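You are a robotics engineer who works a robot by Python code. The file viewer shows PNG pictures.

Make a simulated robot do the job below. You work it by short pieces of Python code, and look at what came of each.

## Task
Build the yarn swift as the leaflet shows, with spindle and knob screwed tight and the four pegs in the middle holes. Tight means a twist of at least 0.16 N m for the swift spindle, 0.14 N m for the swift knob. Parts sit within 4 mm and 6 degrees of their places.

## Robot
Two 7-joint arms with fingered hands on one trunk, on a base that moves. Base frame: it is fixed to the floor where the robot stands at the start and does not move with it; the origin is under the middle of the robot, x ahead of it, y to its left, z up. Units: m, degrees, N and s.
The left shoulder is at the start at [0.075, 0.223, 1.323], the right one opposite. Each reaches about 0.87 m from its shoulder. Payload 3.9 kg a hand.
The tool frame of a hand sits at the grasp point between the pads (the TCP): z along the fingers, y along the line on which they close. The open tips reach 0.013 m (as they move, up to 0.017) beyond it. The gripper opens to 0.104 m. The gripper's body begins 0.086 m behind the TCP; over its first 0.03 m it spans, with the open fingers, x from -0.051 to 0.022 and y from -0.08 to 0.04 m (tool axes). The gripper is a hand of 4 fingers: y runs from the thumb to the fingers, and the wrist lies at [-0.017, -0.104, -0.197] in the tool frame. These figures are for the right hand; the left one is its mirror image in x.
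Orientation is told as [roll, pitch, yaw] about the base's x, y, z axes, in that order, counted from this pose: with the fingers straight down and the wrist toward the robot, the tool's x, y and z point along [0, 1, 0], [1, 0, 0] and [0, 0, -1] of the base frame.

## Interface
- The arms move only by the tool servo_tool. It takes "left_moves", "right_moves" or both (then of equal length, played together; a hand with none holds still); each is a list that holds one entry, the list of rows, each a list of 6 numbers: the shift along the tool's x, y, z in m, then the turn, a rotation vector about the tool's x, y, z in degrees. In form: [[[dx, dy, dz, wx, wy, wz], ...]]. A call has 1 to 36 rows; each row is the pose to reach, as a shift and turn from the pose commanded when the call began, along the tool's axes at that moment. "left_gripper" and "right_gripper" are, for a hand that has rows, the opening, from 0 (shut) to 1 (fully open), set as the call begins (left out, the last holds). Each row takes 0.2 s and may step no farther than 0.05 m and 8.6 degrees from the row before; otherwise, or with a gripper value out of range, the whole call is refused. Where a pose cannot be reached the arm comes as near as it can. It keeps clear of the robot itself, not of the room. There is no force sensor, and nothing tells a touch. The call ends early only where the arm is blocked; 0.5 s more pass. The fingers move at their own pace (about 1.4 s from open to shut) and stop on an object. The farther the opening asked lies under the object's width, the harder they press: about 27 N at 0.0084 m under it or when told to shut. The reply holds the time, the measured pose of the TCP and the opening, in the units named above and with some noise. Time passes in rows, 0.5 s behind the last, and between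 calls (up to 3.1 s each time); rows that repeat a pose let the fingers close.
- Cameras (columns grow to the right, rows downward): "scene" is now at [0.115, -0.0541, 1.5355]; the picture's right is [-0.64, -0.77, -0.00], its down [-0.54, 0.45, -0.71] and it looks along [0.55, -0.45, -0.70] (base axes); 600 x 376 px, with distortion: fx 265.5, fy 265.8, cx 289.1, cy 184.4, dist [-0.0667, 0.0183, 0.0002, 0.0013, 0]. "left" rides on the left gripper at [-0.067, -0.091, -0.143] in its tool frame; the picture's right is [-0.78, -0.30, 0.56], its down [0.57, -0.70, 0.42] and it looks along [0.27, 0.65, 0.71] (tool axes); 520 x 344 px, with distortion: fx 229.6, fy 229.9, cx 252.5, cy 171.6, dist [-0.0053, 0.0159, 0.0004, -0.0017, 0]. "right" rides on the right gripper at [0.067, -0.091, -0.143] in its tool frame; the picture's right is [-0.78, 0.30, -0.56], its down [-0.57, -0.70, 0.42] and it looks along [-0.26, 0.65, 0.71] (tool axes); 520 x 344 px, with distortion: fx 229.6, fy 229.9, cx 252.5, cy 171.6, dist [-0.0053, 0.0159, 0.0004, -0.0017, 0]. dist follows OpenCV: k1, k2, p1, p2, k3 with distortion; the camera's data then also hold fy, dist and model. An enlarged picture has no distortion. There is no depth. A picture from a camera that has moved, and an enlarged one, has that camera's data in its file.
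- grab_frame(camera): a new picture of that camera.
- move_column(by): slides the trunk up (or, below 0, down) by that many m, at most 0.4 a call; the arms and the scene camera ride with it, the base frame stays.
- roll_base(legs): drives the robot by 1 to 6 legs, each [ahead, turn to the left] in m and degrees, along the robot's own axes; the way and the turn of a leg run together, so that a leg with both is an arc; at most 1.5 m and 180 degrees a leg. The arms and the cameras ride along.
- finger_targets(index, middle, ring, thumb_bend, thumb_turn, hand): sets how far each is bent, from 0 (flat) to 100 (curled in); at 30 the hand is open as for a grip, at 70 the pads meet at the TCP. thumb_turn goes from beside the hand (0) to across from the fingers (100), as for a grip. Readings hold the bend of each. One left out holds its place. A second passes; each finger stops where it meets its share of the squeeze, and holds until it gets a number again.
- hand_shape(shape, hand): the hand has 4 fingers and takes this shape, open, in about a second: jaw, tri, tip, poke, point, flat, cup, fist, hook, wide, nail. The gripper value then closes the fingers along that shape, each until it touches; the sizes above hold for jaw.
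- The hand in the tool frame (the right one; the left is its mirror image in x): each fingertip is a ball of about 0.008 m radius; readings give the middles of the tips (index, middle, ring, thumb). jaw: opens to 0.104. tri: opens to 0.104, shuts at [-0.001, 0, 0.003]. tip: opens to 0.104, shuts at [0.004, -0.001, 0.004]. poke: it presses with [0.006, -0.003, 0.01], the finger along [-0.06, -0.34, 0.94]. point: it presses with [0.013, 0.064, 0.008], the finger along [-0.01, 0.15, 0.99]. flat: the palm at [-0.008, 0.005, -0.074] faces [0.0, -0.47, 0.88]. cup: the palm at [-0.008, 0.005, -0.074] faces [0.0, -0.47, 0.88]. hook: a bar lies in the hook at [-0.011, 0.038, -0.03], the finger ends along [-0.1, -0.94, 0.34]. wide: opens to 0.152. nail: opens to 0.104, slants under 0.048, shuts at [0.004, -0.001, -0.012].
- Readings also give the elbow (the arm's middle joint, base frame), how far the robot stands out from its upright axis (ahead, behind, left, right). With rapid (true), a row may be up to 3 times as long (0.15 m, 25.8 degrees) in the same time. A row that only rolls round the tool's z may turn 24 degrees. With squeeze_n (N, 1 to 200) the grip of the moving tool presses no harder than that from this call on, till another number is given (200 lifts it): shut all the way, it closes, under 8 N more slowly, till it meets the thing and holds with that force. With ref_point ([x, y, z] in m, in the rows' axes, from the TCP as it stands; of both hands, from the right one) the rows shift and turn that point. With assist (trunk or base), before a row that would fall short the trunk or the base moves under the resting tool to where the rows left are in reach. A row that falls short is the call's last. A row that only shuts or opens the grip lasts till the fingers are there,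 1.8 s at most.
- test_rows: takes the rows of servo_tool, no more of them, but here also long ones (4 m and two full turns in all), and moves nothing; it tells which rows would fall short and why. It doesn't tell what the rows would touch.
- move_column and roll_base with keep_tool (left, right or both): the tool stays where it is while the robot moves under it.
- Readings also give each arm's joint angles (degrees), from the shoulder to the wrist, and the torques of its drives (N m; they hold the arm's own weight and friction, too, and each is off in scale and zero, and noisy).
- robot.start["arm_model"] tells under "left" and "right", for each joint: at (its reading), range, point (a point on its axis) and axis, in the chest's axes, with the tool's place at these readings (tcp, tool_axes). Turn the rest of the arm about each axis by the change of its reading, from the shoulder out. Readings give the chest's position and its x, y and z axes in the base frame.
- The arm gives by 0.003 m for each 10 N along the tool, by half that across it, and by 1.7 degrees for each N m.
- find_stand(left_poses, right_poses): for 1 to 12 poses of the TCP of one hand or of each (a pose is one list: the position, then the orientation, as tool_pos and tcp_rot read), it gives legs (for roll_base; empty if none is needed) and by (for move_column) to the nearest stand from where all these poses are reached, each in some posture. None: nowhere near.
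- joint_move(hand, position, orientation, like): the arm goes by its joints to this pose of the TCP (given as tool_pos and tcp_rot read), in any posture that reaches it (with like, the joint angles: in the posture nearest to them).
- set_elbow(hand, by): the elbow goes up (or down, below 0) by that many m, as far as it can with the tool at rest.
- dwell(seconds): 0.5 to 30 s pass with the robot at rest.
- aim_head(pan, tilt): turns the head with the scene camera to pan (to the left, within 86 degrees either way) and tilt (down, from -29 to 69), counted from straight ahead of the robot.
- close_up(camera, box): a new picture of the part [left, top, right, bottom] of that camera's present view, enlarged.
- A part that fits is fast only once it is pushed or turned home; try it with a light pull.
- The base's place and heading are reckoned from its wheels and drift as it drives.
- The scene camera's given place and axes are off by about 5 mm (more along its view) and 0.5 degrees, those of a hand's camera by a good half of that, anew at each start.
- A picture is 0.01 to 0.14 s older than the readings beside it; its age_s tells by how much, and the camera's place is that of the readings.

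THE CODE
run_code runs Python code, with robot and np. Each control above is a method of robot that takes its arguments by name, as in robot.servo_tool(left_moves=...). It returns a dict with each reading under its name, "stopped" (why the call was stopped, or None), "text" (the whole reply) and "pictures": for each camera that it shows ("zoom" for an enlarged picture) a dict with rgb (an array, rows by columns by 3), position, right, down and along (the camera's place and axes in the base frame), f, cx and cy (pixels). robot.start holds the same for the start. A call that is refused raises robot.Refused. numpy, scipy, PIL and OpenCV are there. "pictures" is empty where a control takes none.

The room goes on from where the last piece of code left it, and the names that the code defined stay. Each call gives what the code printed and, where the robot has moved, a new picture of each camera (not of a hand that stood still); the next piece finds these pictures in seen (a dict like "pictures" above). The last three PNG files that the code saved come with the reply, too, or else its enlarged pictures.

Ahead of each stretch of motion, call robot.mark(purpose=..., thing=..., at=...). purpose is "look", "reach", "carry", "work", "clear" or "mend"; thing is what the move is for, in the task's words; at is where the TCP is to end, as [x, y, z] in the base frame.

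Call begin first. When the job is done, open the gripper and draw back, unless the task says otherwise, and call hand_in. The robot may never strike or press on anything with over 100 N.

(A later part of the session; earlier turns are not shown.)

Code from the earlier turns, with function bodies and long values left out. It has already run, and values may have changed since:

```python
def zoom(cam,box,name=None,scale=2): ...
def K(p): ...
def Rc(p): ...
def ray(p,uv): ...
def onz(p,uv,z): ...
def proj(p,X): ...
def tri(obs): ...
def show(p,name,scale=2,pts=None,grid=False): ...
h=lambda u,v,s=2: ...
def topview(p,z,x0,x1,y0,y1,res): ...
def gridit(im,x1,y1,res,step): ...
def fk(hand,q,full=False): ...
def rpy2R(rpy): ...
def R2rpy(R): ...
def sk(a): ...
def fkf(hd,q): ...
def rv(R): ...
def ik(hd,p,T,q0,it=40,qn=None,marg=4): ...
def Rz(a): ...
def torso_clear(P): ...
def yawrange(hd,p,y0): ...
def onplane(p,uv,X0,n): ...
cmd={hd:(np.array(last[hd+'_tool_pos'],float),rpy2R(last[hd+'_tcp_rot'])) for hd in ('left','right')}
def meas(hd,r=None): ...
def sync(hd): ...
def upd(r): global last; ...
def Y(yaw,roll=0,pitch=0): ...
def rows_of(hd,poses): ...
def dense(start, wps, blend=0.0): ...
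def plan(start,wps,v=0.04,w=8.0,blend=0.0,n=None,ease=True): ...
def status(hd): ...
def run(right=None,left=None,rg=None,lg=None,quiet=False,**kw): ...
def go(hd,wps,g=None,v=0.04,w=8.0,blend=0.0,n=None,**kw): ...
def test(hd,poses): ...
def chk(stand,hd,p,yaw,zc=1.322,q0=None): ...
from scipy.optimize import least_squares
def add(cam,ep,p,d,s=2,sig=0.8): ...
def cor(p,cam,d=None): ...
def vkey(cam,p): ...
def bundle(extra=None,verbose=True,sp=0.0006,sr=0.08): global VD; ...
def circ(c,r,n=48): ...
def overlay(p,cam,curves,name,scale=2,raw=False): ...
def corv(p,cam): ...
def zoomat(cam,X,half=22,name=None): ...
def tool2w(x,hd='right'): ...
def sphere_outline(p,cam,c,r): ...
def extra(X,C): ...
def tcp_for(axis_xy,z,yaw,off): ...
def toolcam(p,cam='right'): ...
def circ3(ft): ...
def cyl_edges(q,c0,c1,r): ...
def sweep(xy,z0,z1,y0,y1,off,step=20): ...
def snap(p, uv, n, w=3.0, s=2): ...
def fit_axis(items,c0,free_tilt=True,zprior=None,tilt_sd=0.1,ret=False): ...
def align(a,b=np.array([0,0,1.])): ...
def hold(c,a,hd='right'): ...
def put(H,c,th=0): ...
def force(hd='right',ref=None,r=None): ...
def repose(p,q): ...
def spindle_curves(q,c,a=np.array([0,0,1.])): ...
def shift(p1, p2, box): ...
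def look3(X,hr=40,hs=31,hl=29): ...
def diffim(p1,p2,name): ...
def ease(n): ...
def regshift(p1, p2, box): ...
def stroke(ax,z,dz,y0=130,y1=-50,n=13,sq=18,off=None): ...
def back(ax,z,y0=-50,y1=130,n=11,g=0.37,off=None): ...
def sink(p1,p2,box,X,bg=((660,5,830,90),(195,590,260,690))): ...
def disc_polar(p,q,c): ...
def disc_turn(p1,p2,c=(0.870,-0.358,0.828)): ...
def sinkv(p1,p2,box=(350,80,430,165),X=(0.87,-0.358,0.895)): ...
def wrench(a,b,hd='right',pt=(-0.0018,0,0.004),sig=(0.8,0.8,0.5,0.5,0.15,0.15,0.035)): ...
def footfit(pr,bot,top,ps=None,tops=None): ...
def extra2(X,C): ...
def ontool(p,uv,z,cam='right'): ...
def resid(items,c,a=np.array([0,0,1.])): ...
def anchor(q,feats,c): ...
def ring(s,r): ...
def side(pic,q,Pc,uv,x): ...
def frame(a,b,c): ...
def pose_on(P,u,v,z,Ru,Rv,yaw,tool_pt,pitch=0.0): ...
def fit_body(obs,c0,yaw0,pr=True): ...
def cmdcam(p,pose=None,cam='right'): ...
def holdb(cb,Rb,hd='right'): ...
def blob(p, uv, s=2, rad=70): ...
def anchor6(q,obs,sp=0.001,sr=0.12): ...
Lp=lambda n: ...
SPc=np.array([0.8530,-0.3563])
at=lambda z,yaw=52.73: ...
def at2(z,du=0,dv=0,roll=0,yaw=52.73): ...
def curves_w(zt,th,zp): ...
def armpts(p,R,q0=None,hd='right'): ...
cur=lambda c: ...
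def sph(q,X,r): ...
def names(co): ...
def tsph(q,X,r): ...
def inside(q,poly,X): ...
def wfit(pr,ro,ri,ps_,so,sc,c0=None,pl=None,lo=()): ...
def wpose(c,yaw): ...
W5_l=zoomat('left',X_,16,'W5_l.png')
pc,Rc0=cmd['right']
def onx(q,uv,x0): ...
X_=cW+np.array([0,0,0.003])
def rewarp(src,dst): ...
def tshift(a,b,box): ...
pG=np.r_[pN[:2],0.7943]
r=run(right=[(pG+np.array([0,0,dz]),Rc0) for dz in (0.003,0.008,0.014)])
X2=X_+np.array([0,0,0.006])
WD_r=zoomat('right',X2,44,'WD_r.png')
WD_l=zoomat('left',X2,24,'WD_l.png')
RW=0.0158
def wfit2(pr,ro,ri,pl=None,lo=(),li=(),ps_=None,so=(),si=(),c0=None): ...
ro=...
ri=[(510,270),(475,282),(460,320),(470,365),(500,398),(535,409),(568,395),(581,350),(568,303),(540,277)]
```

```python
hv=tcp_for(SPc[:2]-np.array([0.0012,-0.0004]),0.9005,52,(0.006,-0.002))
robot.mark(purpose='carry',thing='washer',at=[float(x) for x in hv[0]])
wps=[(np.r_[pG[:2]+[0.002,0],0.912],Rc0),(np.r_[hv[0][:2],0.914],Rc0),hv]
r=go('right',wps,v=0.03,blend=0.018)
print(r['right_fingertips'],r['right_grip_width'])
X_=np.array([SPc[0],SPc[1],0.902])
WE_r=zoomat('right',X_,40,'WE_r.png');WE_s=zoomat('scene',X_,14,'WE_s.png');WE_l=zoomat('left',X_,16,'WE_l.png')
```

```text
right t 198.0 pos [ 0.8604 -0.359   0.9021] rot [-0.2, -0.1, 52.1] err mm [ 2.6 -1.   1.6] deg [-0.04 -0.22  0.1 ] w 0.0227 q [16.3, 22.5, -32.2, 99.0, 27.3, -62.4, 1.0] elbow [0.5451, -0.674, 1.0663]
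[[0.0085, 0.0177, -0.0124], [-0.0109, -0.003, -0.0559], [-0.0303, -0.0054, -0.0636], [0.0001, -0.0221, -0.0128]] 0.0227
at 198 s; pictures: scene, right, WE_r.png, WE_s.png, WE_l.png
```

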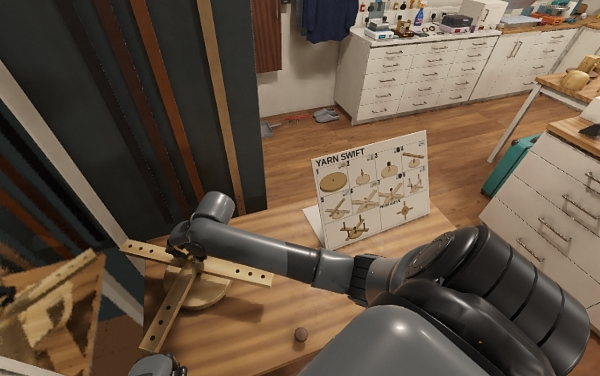

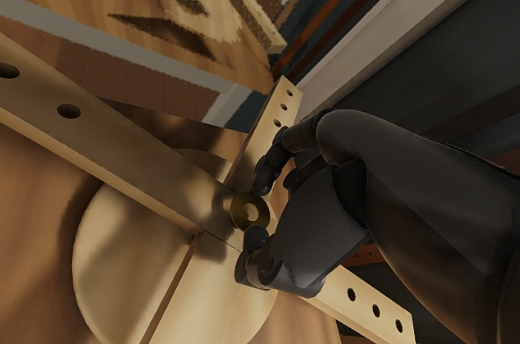

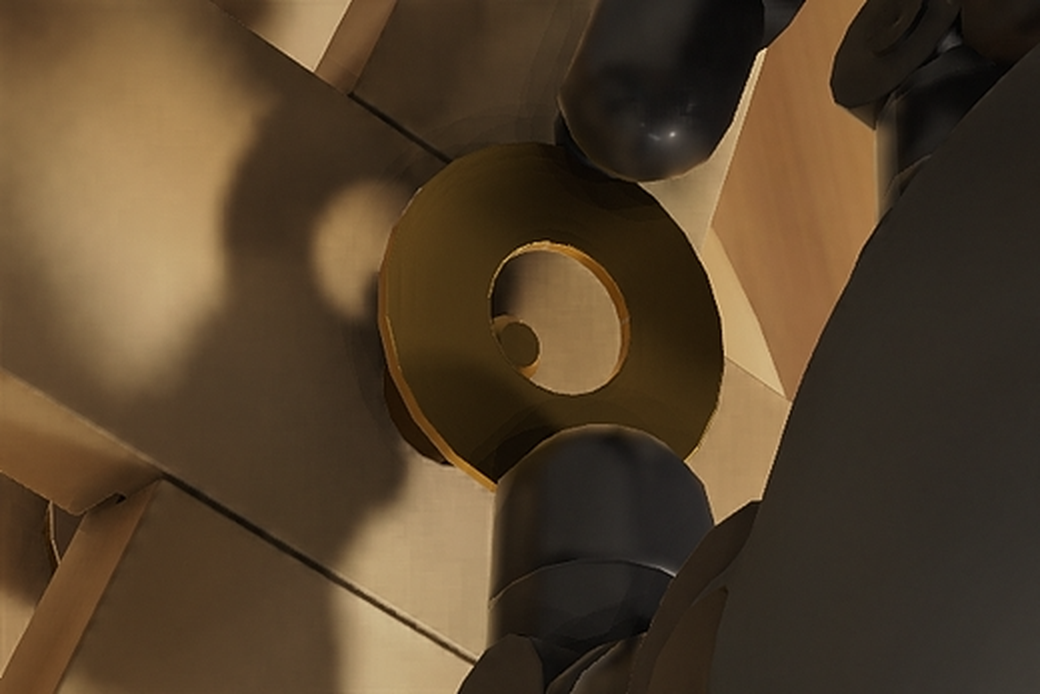

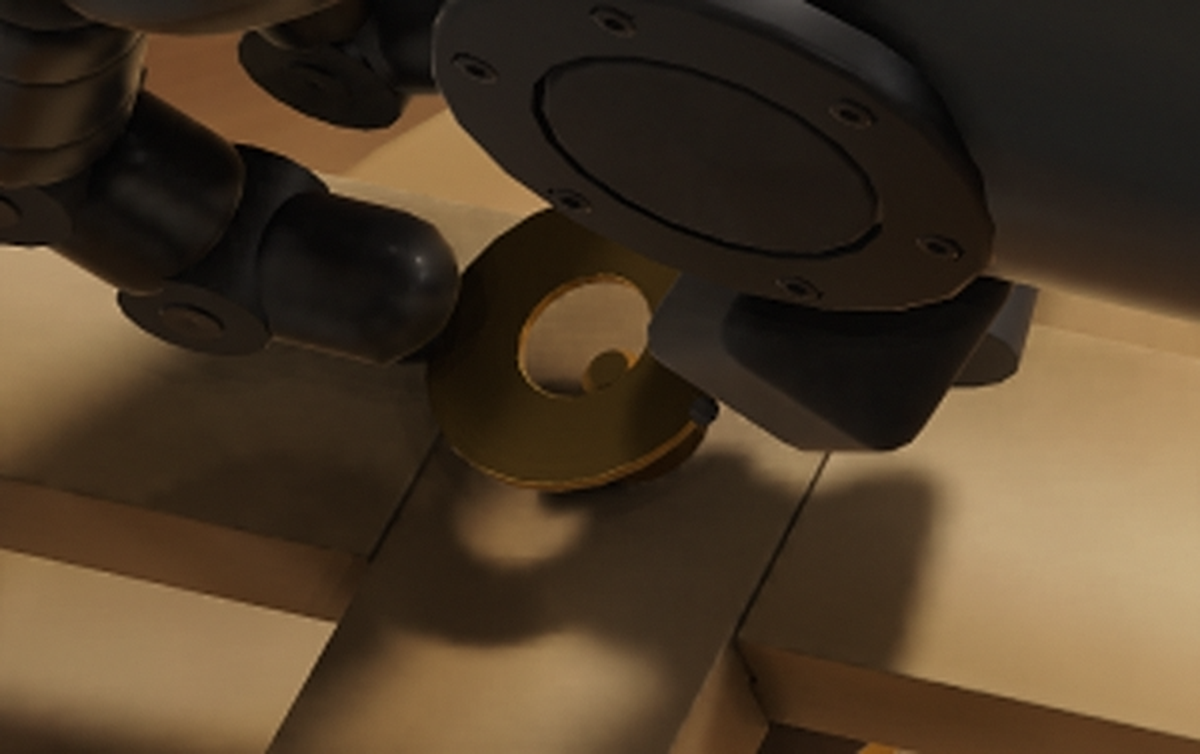

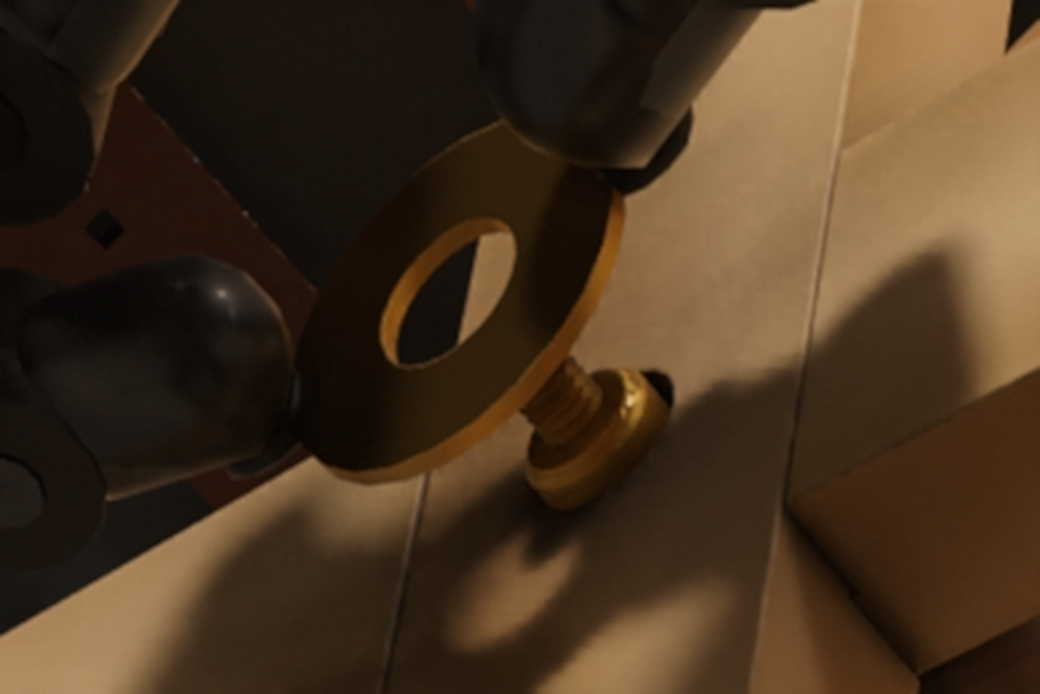

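```python
TIP=np.array([SPc[0],SPc[1],0.9022])
def anc(q,uv,X=None):
    X=TIP if X is None else X
    o,d=ray(q,h(*uv)); e=(X-o)-d*((X-o)@d); q=dict(q); q['position']=np.array(q['position'])+e; print('shift',np.round(e*1000,1)); return q
def anc_like(q,qref,uv,X=None):
    qa=anc(qref,uv,X); q=dict(q); q['position']=qa['position']; return q
q1=anc(cmdcam(WE_r,meas('right')),(518,344)); q2=anc(corv(WE_s,'scene'),(606,369))
# left camera stood still: same real pose as in W5_l
def samepose(p,pref):
    return repose(p,pref)
print(WE_l['position'],W5_l['position'],WE_l['along'],W5_l['along'],WE_l['cx'],W5_l['cx'],WE_l['cy'],W5_l['cy'])
it=[(q1,h(*uv),'c',RW,0) for uv in [(500,143),(450,161),(412,198),(388,260),(388,320),(415,400),(455,455),(700,440),(720,380),(716,310),(690,240),(650,192)]]
it+=[(q1,h(*uv),'c',0.00655,0) for uv in [(545,241),(505,257),(489,295),(500,345),(535,383),(575,395),(613,378),(629,330),(615,282),(582,252)]]
it+=[(q2,h(*uv),'c',RW,0) for uv in [(530,217),(480,255),(428,365),(440,430),(490,473),(550,486),(620,468),(680,428)]]
it+=[(q2,h(*uv),'c',0.00655,0) for uv in [(600,273),(550,293),(520,345),(530,382),(570,397),(620,378),(645,300)]]
cA,aA_=fit_axis(it,TIP+[0,0,0.006],free_tilt=True,tilt_sd=1); print('rel tip mm',np.round((cA-TIP)*1000,1))
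q3=anc(corv(W5_l,'left'),(528,363)); q3b=dict(corv(WE_l,'left'))
for k_ in ('position','right','down','along'): q3b[k_]=q3[k_]
it+=[(q3b,h(*uv),'c',RW,0) for uv in [(495,122),(420,170),(360,232),(320,290),(298,400),(320,460),(370,470),(440,442),(520,378),(580,295),(610,215)]]
it+=[(q3b,h(*uv),'c',0.00655,0) for uv in [(485,218),(514,240),(503,295),(455,348),(405,367),(379,335),(395,285),(440,237)]]
cA,aA_=fit_axis(it,TIP+[0,0,0.006],free_tilt=True,tilt_sd=1); print('rel tip mm',np.round((cA-TIP)*1000,1))
overlay(q3b,'left',[circ(TIP-[0,0,0.0095],0.005),circ(TIP-[0,0,0.0105],0.006),circ(TIP-[0,0,0.013],0.006),circ(cA,RW),circ(cA,0.00655),TIP],'o1.png',raw=True)
```

```text
shift [-0.1  1.   0.1]
shift [-0.2  0.3 -0.1]
[ 0.4706 -0.3193  1.0727] [ 0.4706 -0.3197  1.0727] [ 0.69    0.1194 -0.7139] [ 0.69    0.1196 -0.7139] 589.6 603.5 1294.0 1303.4
axis pt [ 0.8531 -0.3559  0.9089] +- [0.42 0.14 0.57] tilt deg [-5.26  1.89] +- [0.59 0.87] res [-0.5  0.2  0.3 -0.1 -0.4 -0.2  1.  -0.4 -0.4 -0.7  0.7  0.4  0.2  1.   0.5 -0.2  0.   0.8  0.9 -0.   0.2 -0.5  0.2 -0.2 -0.8  0.5  0.3  0.9 -0.3
 -1.   1.7  0.6 -0.3  0.3 -0.1 -0.3  0.2 -0.1  0. ]
rel tip mm [0.1 0.4 6.7]
shift [-0.6 -0.3 -1.3]
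axis pt [ 0.8545 -0.3556  0.9068] +- [0.11 0.06 0.1 ] tilt deg [-6.13  2.12] +- [0.3  0.55] res [ 1.8  2.3  1.8  0.7 -0.2 -0.2  1.   0.4  0.2  0.1  1.7  1.8  1.6  2.   0.7 -0.6 -0.5  0.5  1.   0.5  1.1  0.8 -0.2 -0.6 -0.9  0.5  0.2  0.7 -0.5
 -1.   1.6  0.3 -0.5  0.2 -0.2 -0.3  0.5  1.4 -0.5 -1.4 -1.  -5.3 -0.9  0.1 -0.6 -0.2  0.1  1.2  0.9  1.5  1.4  0.4  0.2 -0.3  0.  -0.1 -0.1  0. ]
rel tip mm [1.5 0.7 4.6]
at 198 s; pictures: o1.png
```

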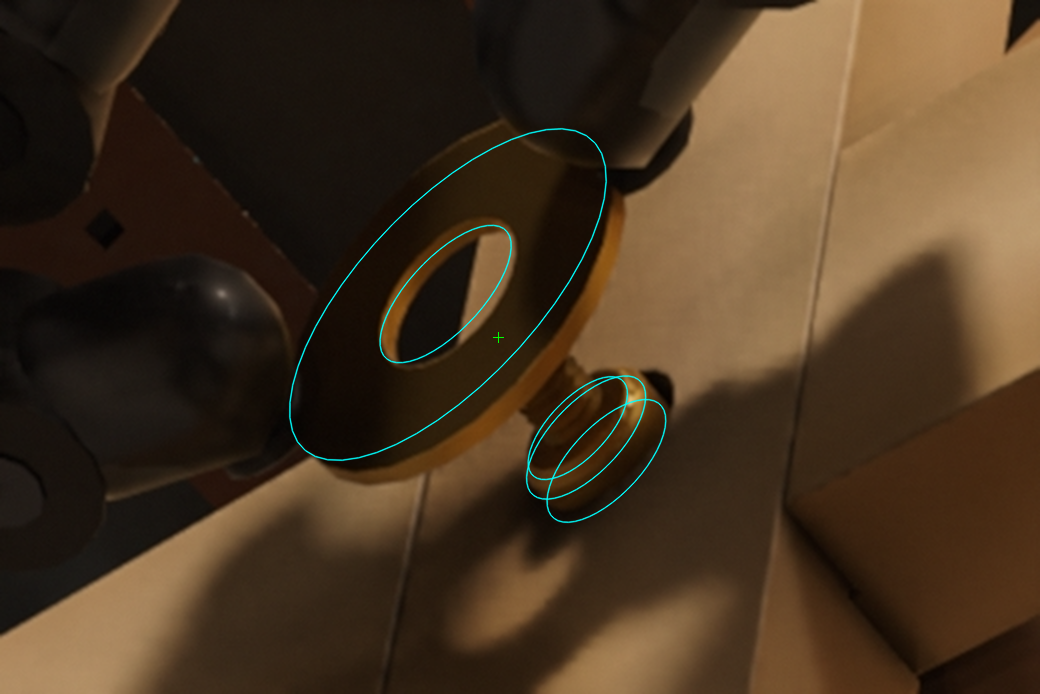

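```python
pc,Rc0=cmd['right']
p1=pc+np.array([-0.0013,-0.0006,-0.0105])
r=run(right=[(pc+np.array([-0.0013,-0.0006,-0.002]),Rc0),(pc+np.array([-0.0013,-0.0006,-0.007]),Rc0),(p1,Rc0)])
print(r['right_fingertips'],r['right_grip_width'])
X_=np.array([SPc[0],SPc[1],0.896])
WF_r=zoomat('right',X_,36,'WF_r.png');WF_s=zoomat('scene',X_,12,'WF_s.png');WF_l=zoomat('left',X_,15,'WF_l.png')
```

```text
right t 198.9 pos [ 0.8585 -0.3608  0.8901] rot [-0.2, -0.2, 52.1] err mm [ 2.  -2.2  0.1] deg [ 0.03 -0.28  0.1 ] w 0.0227 q [15.6, 22.3, -32.6, 97.9, 26.9, -60.7, 0.6] elbow [0.5399, -0.6768, 1.0647]
[[0.0085, 0.0177, -0.0124], [-0.0109, -0.003, -0.0559], [-0.0303, -0.0054, -0.0636], [0.0001, -0.0221, -0.0128]] 0.0227
at 199 s; pictures: scene, right, WF_r.png, WF_s.png, WF_l.png
```

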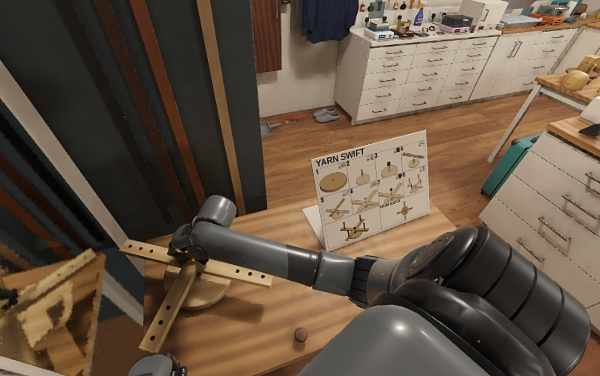

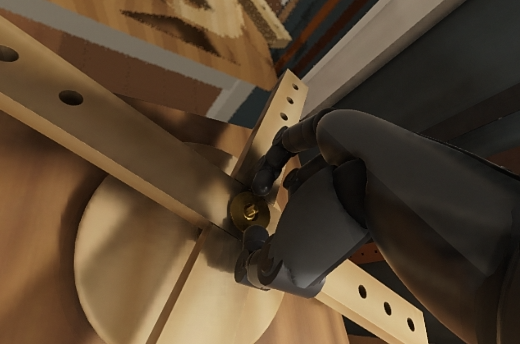

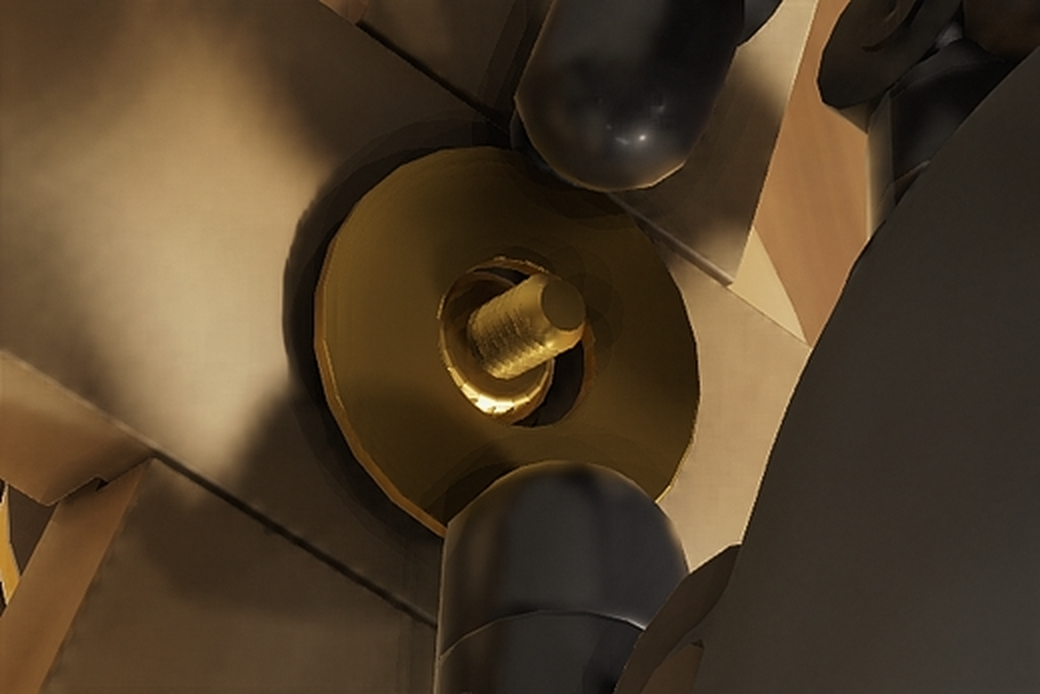

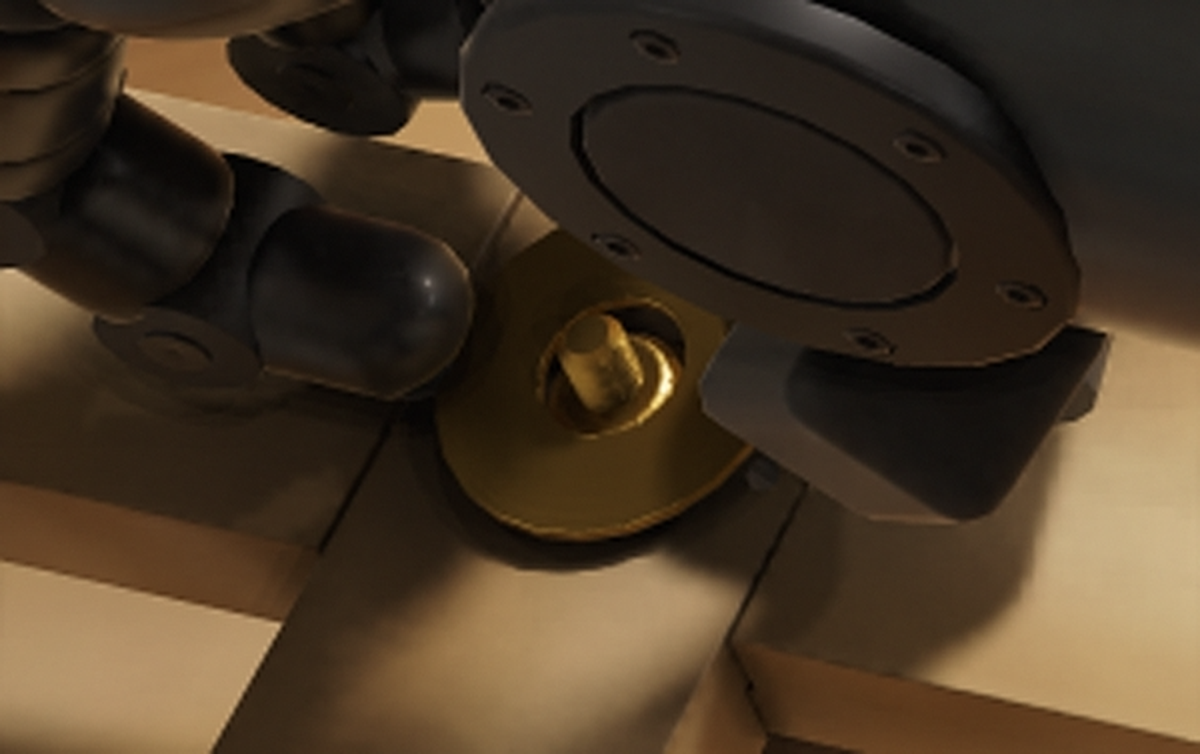

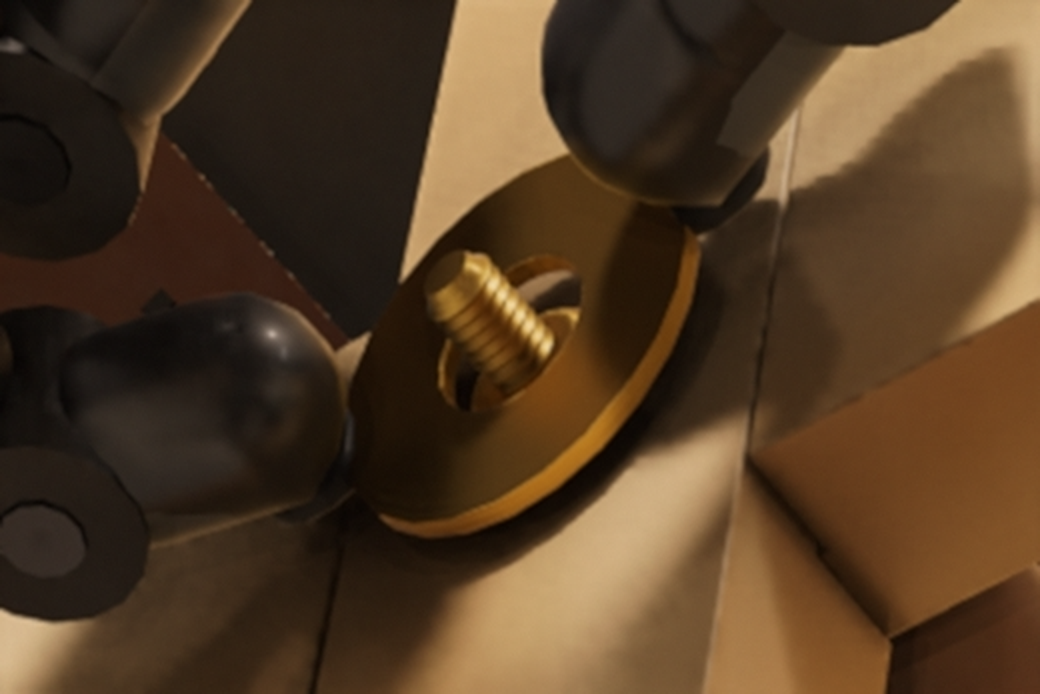

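```python
q1=anc(cmdcam(WF_r,meas('right')),(563,304)); q2=anc(corv(WF_s,'scene'),(586,334)); q3=anc(corv(WF_l,'left'),(445,271))
it=[(q1,h(*uv),'c',RW,0) for uv in [(480,146),(400,165),(345,225),(325,300),(335,370),(375,455),(430,515),(675,480),(698,410),(695,330),(665,255),(625,208)]]
it+=[(q1,h(*uv),'c',0.00655,0) for uv in [(500,258),(460,273),(440,312),(447,365),(480,408),(530,427),(575,408),(594,360)]]
it+=[(q2,h(*uv),'c',RW,0) for uv in [(545,237),(495,275),(437,405),(452,470),(505,520),(580,537),(660,515),(725,467)]]
it+=[(q2,h(*uv),'c',0.00655,0) for uv in [(630,297),(575,313),(538,370),(552,418),(595,437),(650,420),(683,365),(672,315)]]
it+=[(q3,h(*uv),'c',RW,0) for uv in [(560,158),(490,195),(430,250),(375,330),(352,420),(375,500),(430,523),(500,497),(585,432),(650,345),(685,260)]]
it+=[(q3,h(*uv),'c',0.00655,0) for uv in [(545,255),(580,285),(565,345),(520,392),(472,411),(440,385)]]
cA,aA_=fit_axis(it,TIP-[0,0,0.006],free_tilt=True,tilt_sd=1); print('rel tip mm',np.round((cA-TIP)*1000,1),'bottom centre',np.round((cA-aA_*0.0016-TIP)*1000,1))
overlay(q1,'right',[circ(TIP-[0,0,0.0095],0.005),circ(TIP-[0,0,0.0105],0.006),TIP],'o1.png',raw=True)
```

```text
shift [0.5 1.2 0.7]
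shift [-0.3  0.1 -0.2]
shift [-0.7 -0.5 -1.4]
axis pt [ 0.8533 -0.357   0.8954] +- [0.11 0.06 0.1 ] tilt deg [-6.29  2.36] +- [0.33 0.53] res [ 0.8  1.7  0.6 -0.1 -1.6 -1.2  1.1  2.1  1.4  2.1  2.7  1.8  0.2  0.8  0.3  0.1  0.4  1.2  0.9  0.3 -0.9 -0.5 -0.5  0.3  0.9  2.2  1.4  0.2  0.9
  1.6  0.9  0.3  1.1  1.8 -0.   0.7 -0.6 -0.5 -0.7 -1.  -3.8 -2.7  1.3 -0.4 -0.6 -0.6  1.1  0.7 -0.7  0.3 -0.2  0.2  0.5 -0.1  0. ]
rel tip mm [ 0.3 -0.7 -6.8] bottom centre [ 0.5 -0.7 -8.4]
at 199 s; pictures: o1.png
```

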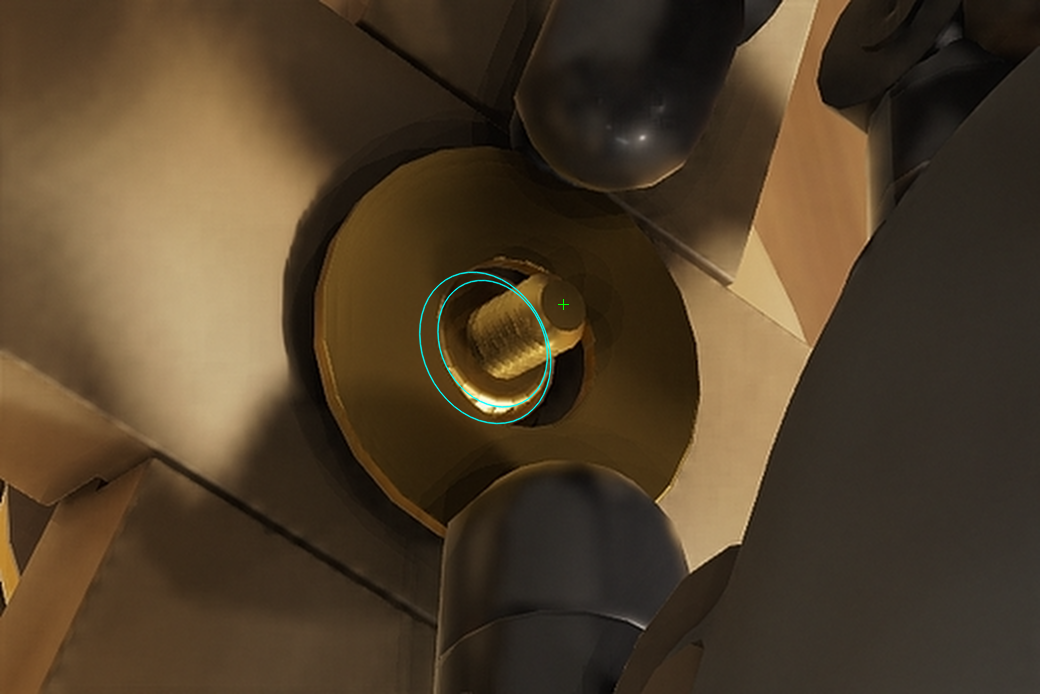

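```python
p2=p1+np.array([-0.0003,0.0005,-0.0036])
r=run(right=[(p1+np.array([-0.0003,0.0005,-0.002]),Rc0),(p2,Rc0)])
robot.mark(purpose='clear',thing='washer',at=[float(x) for x in p2+[0,0,0.02]])
r=run(right=[(p2,Rc0),(p2+[0,0,0.004],Rc0),(p2+[0,0,0.02],Rc0)],rg=0.42)
X_=np.array([SPc[0],SPc[1],0.894])
WG_r=zoomat('right',X_,36,'WG_r.png');WG_s=zoomat('scene',X_,12,'WG_s.png');WG_l=zoomat('left',X_,15,'WG_l.png')
```

```text
right t 199.6 pos [ 0.8573 -0.3581  0.8865] rot [-0.2, -0.2, 52.1] err mm [1.1 0.  0.1] deg [ 0.03 -0.28  0.1 ] w 0.0227 q [15.5, 22.2, -32.8, 97.6, 26.8, -60.4, 0.6] elbow [0.5402, -0.6762, 1.0638]
right t 201.4 pos [ 0.8575 -0.3583  0.9071] rot [-0.2, -0.2, 52.1] err mm [ 1.3 -0.2  0.7] deg [ 0.03 -0.28  0.1 ] w 0.0429 q [16.0, 22.8, -32.0, 100.4, 27.2, -63.2, 1.4] elbow [0.541, -0.6792, 1.068]
at 201 s; pictures: scene, right, WG_r.png, WG_s.png, WG_l.png
```

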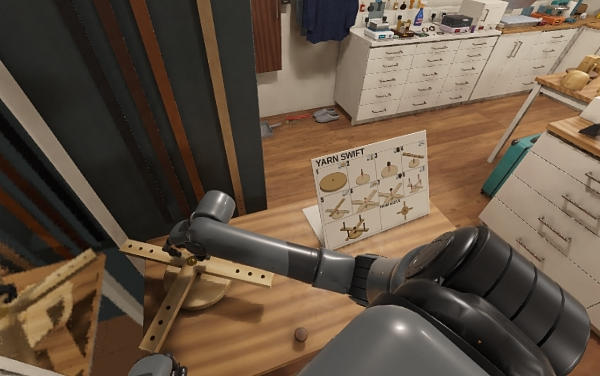

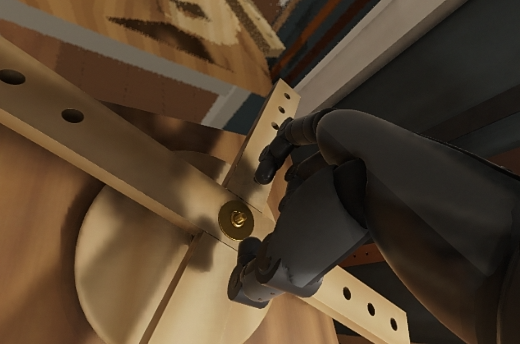

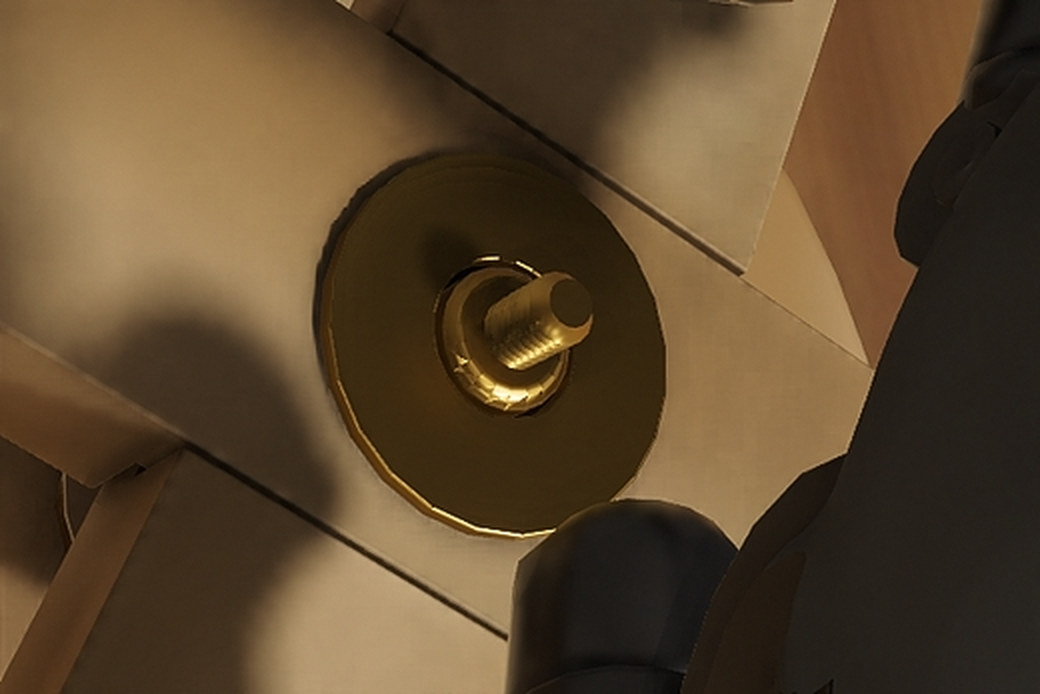

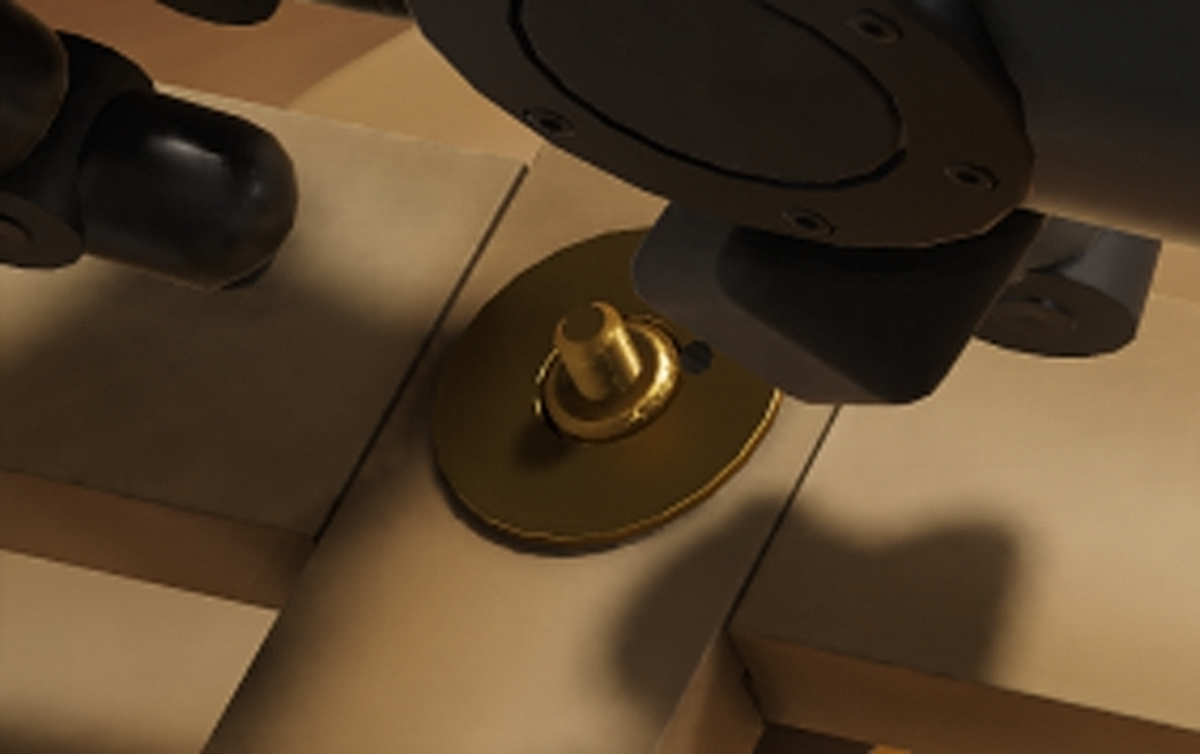

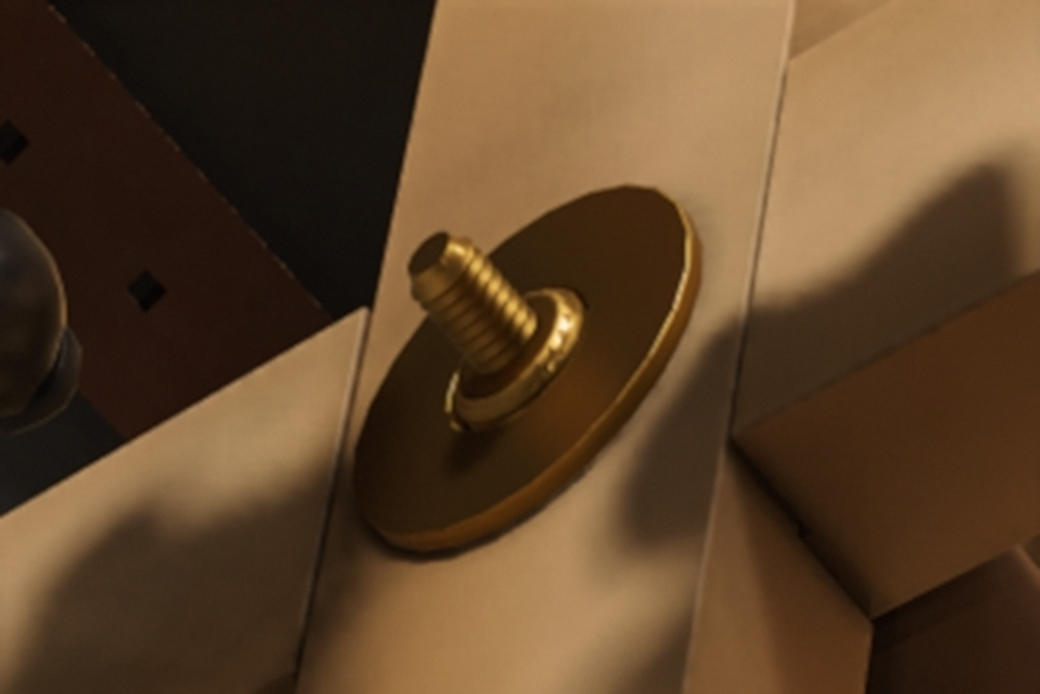

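```python
X_=np.array([0.578,-0.55,0.818])
K0_s=zoomat('scene',X_,14,'K0_s.png');K0_l=zoomat('left',X_,30,'K0_l.png')
# leaflet step 7
LF=zoom('scene',[345,180,400,215],'LF7.png')
```

```text
at 201 s; pictures: K0_s.png, K0_l.png, LF7.png
```

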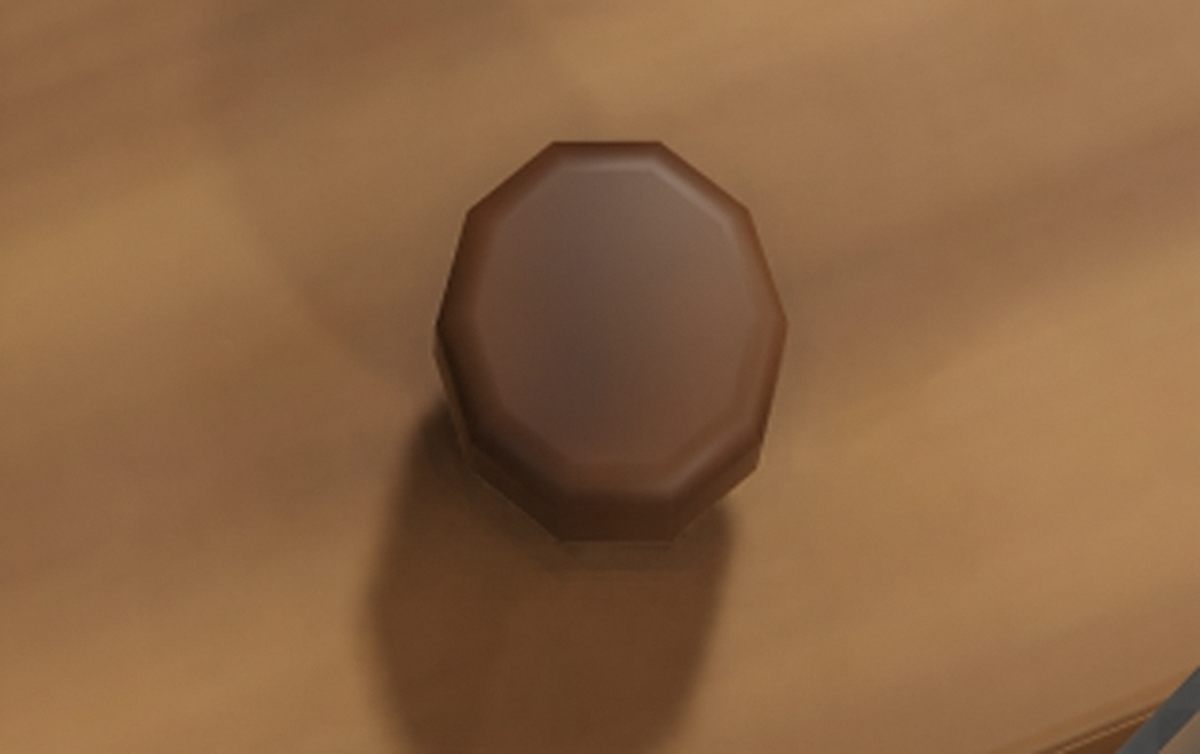

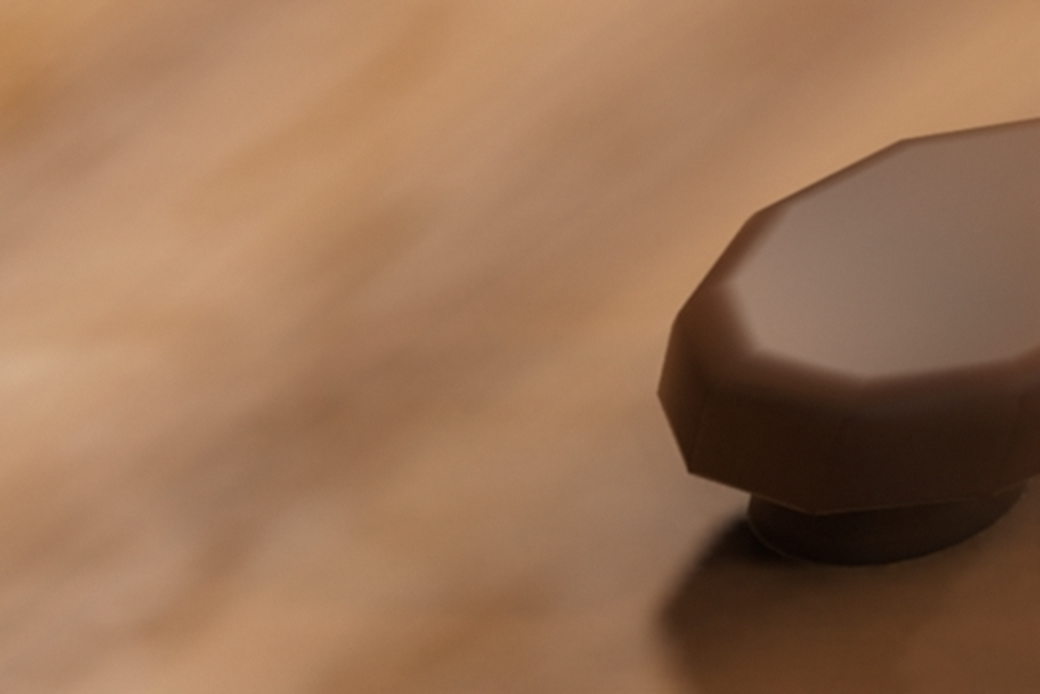

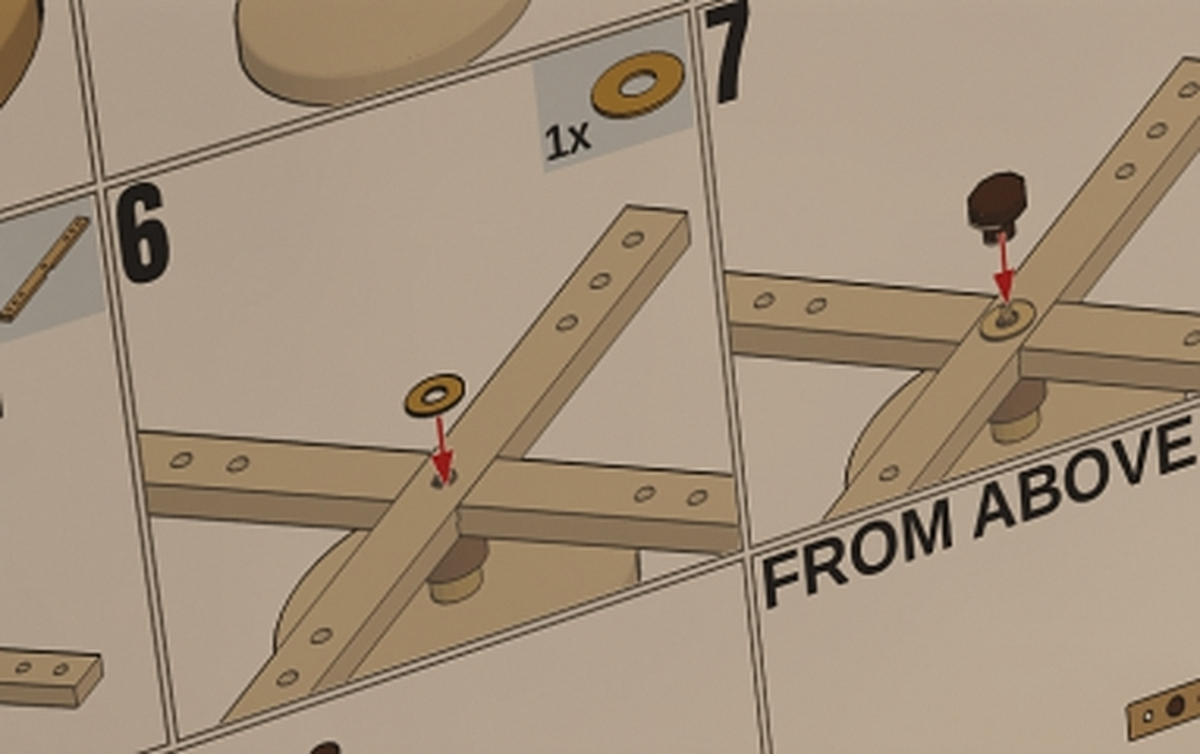

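```python
qs=corv(K0_s,'scene');ql=corv(K0_l,'left')
top_s=[(555,142),(660,142),(748,208),(787,323),(763,440),(437,323),(468,212)]
bot_s=[(755,470),(670,541),(562,541),(472,472),(433,353)]
bot_l=[(658,392),(690,471),(815,514),(985,497)]
top_l=[(675,320)]
neck_l=[(748,520),(780,553),(860,565),(950,545),(1010,508)]
def deca(c,R_,ph,z): a=np.radians(ph+36*np.arange(11)); return np.stack([c[0]+R_*np.cos(a),c[1]+R_*np.sin(a),z+0*a],1)
def fk_(x):
    out=[]
    for q,pts,z in ((qs,top_s,x[5]),(qs,bot_s,x[4]),(ql,bot_l,x[4]),(ql,top_l,x[5])):
        U=proj(q,deca(x[:2],x[2],x[3],z))
        for uv in pts:
            e=U-np.array(h(*uv)); out+=list(e[np.argmin(np.linalg.norm(e,axis=1))])
    for uv in neck_l:
        X=onz(ql,h(*uv),0.8027); out.append((np.linalg.norm(X[:2]-x[:2])-x[6])*3000)
    return np.array(out)
best=min((least_squares(fk_,[0.578,-0.55,0.017,ph,0.815,0.826,0.01],x_scale=[1e-3,1e-3,1e-3,1,1e-3,1e-3,1e-3],loss='soft_l1') for ph in (0,9,18,27)),key=lambda s:s.cost)
KX=best.x;print(KX,np.round(fk_(KX),1))
cvs=[deca(KX[:2],KX[2],KX[3],KX[4]),deca(KX[:2],KX[2],KX[3],KX[5]),deca(KX[:2],KX[2]-0.003,KX[3],KX[5]+0.003),circ([KX[0],KX[1],0.8027],KX[6])]
overlay(K0_s,'scene',cvs,'o1.png');overlay(K0_l,'left',cvs,'o2.png')
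```

```text
[ 0.58   -0.5521  0.017  28.5937  0.8154  0.8237  0.0103] [-1.5 -1.2 -0.2 -1.1  0.8  0.7  0.6  0.4 -1.9  0.3 -1.6  0.2 -1.  -1.5  0.  -1.5 -0.6 -0.5 -1.9 -0.6 -2.1 -2.7 -0.2 -1.3  2.4  0.9  1.8  1.3  1.
  0.3  4.3  0.5  1.8  0.6 -0.4  1.5  1.5 -0.3 -2.9]
at 201 s; pictures: o1.png, o2.png
```

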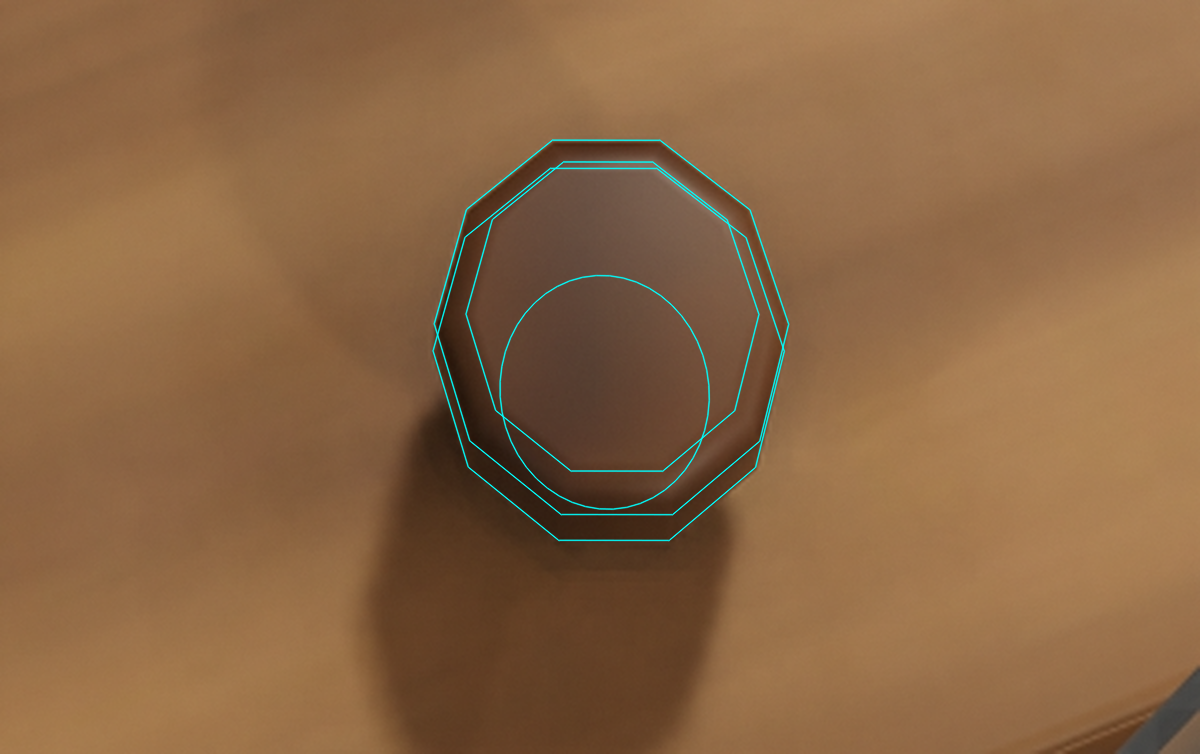

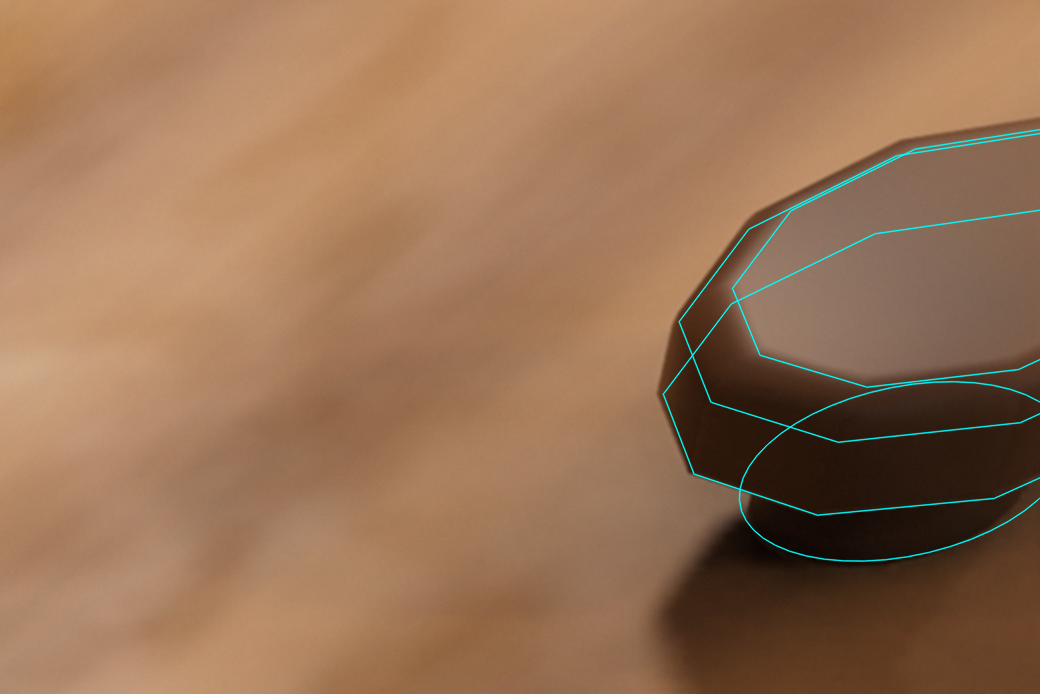

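```python
KY=82.6
OFK=(-0.0013,0.0006)
bias=np.array([0.0008,-0.0003])
gK=tcp_for(KX[:2]-bias,0.8213,KY,OFK)
hv=(gK[0]+[0,0,0.045],gK[1])
pc,Rc0=cmd['right']
wps=[(pc+[-0.03,-0.02,0.018],Rc0),(np.array([0.64,-0.51,0.92]),Y(78)),hv]
ps=plan(cmd['right'],wps,v=0.045,blend=0.03)
test('right',ps+[gK])
robot.mark(purpose='reach',thing='swift knob',at=[float(x) for x in gK[0]])
r=run(right=ps)
r=upd(robot.hand_shape(shape='tri',hand='right'))
X_=np.array([KX[0],KX[1],0.82])
K1_r=zoomat('right',X_,36,'K1_r.png');K1_s=zoomat('scene',X_,22,'K1_s.png')
```

```text
every row is in reach
right fingertips at the last pose, as now bent (base frame): [[0.573, -0.522, 0.832], [0.589, -0.557, 0.867], [0.608, -0.563, 0.875], [0.574, -0.583, 0.834]]
right t 203.9 pos [ 0.5785 -0.5524  0.8678] rot [-0.1, -0.3, 82.2] err mm [ 0.6 -0.1  1.5] deg [ 0.28 -0.14 -0.4 ] w 0.043 q [-40.8, 56.0, -18.3, 139.6, 52.9, -45.9, -42.9] elbow [0.3315, -0.8674, 1.1935]
at 205 s; pictures: scene, right, K1_r.png, K1_s.png
```

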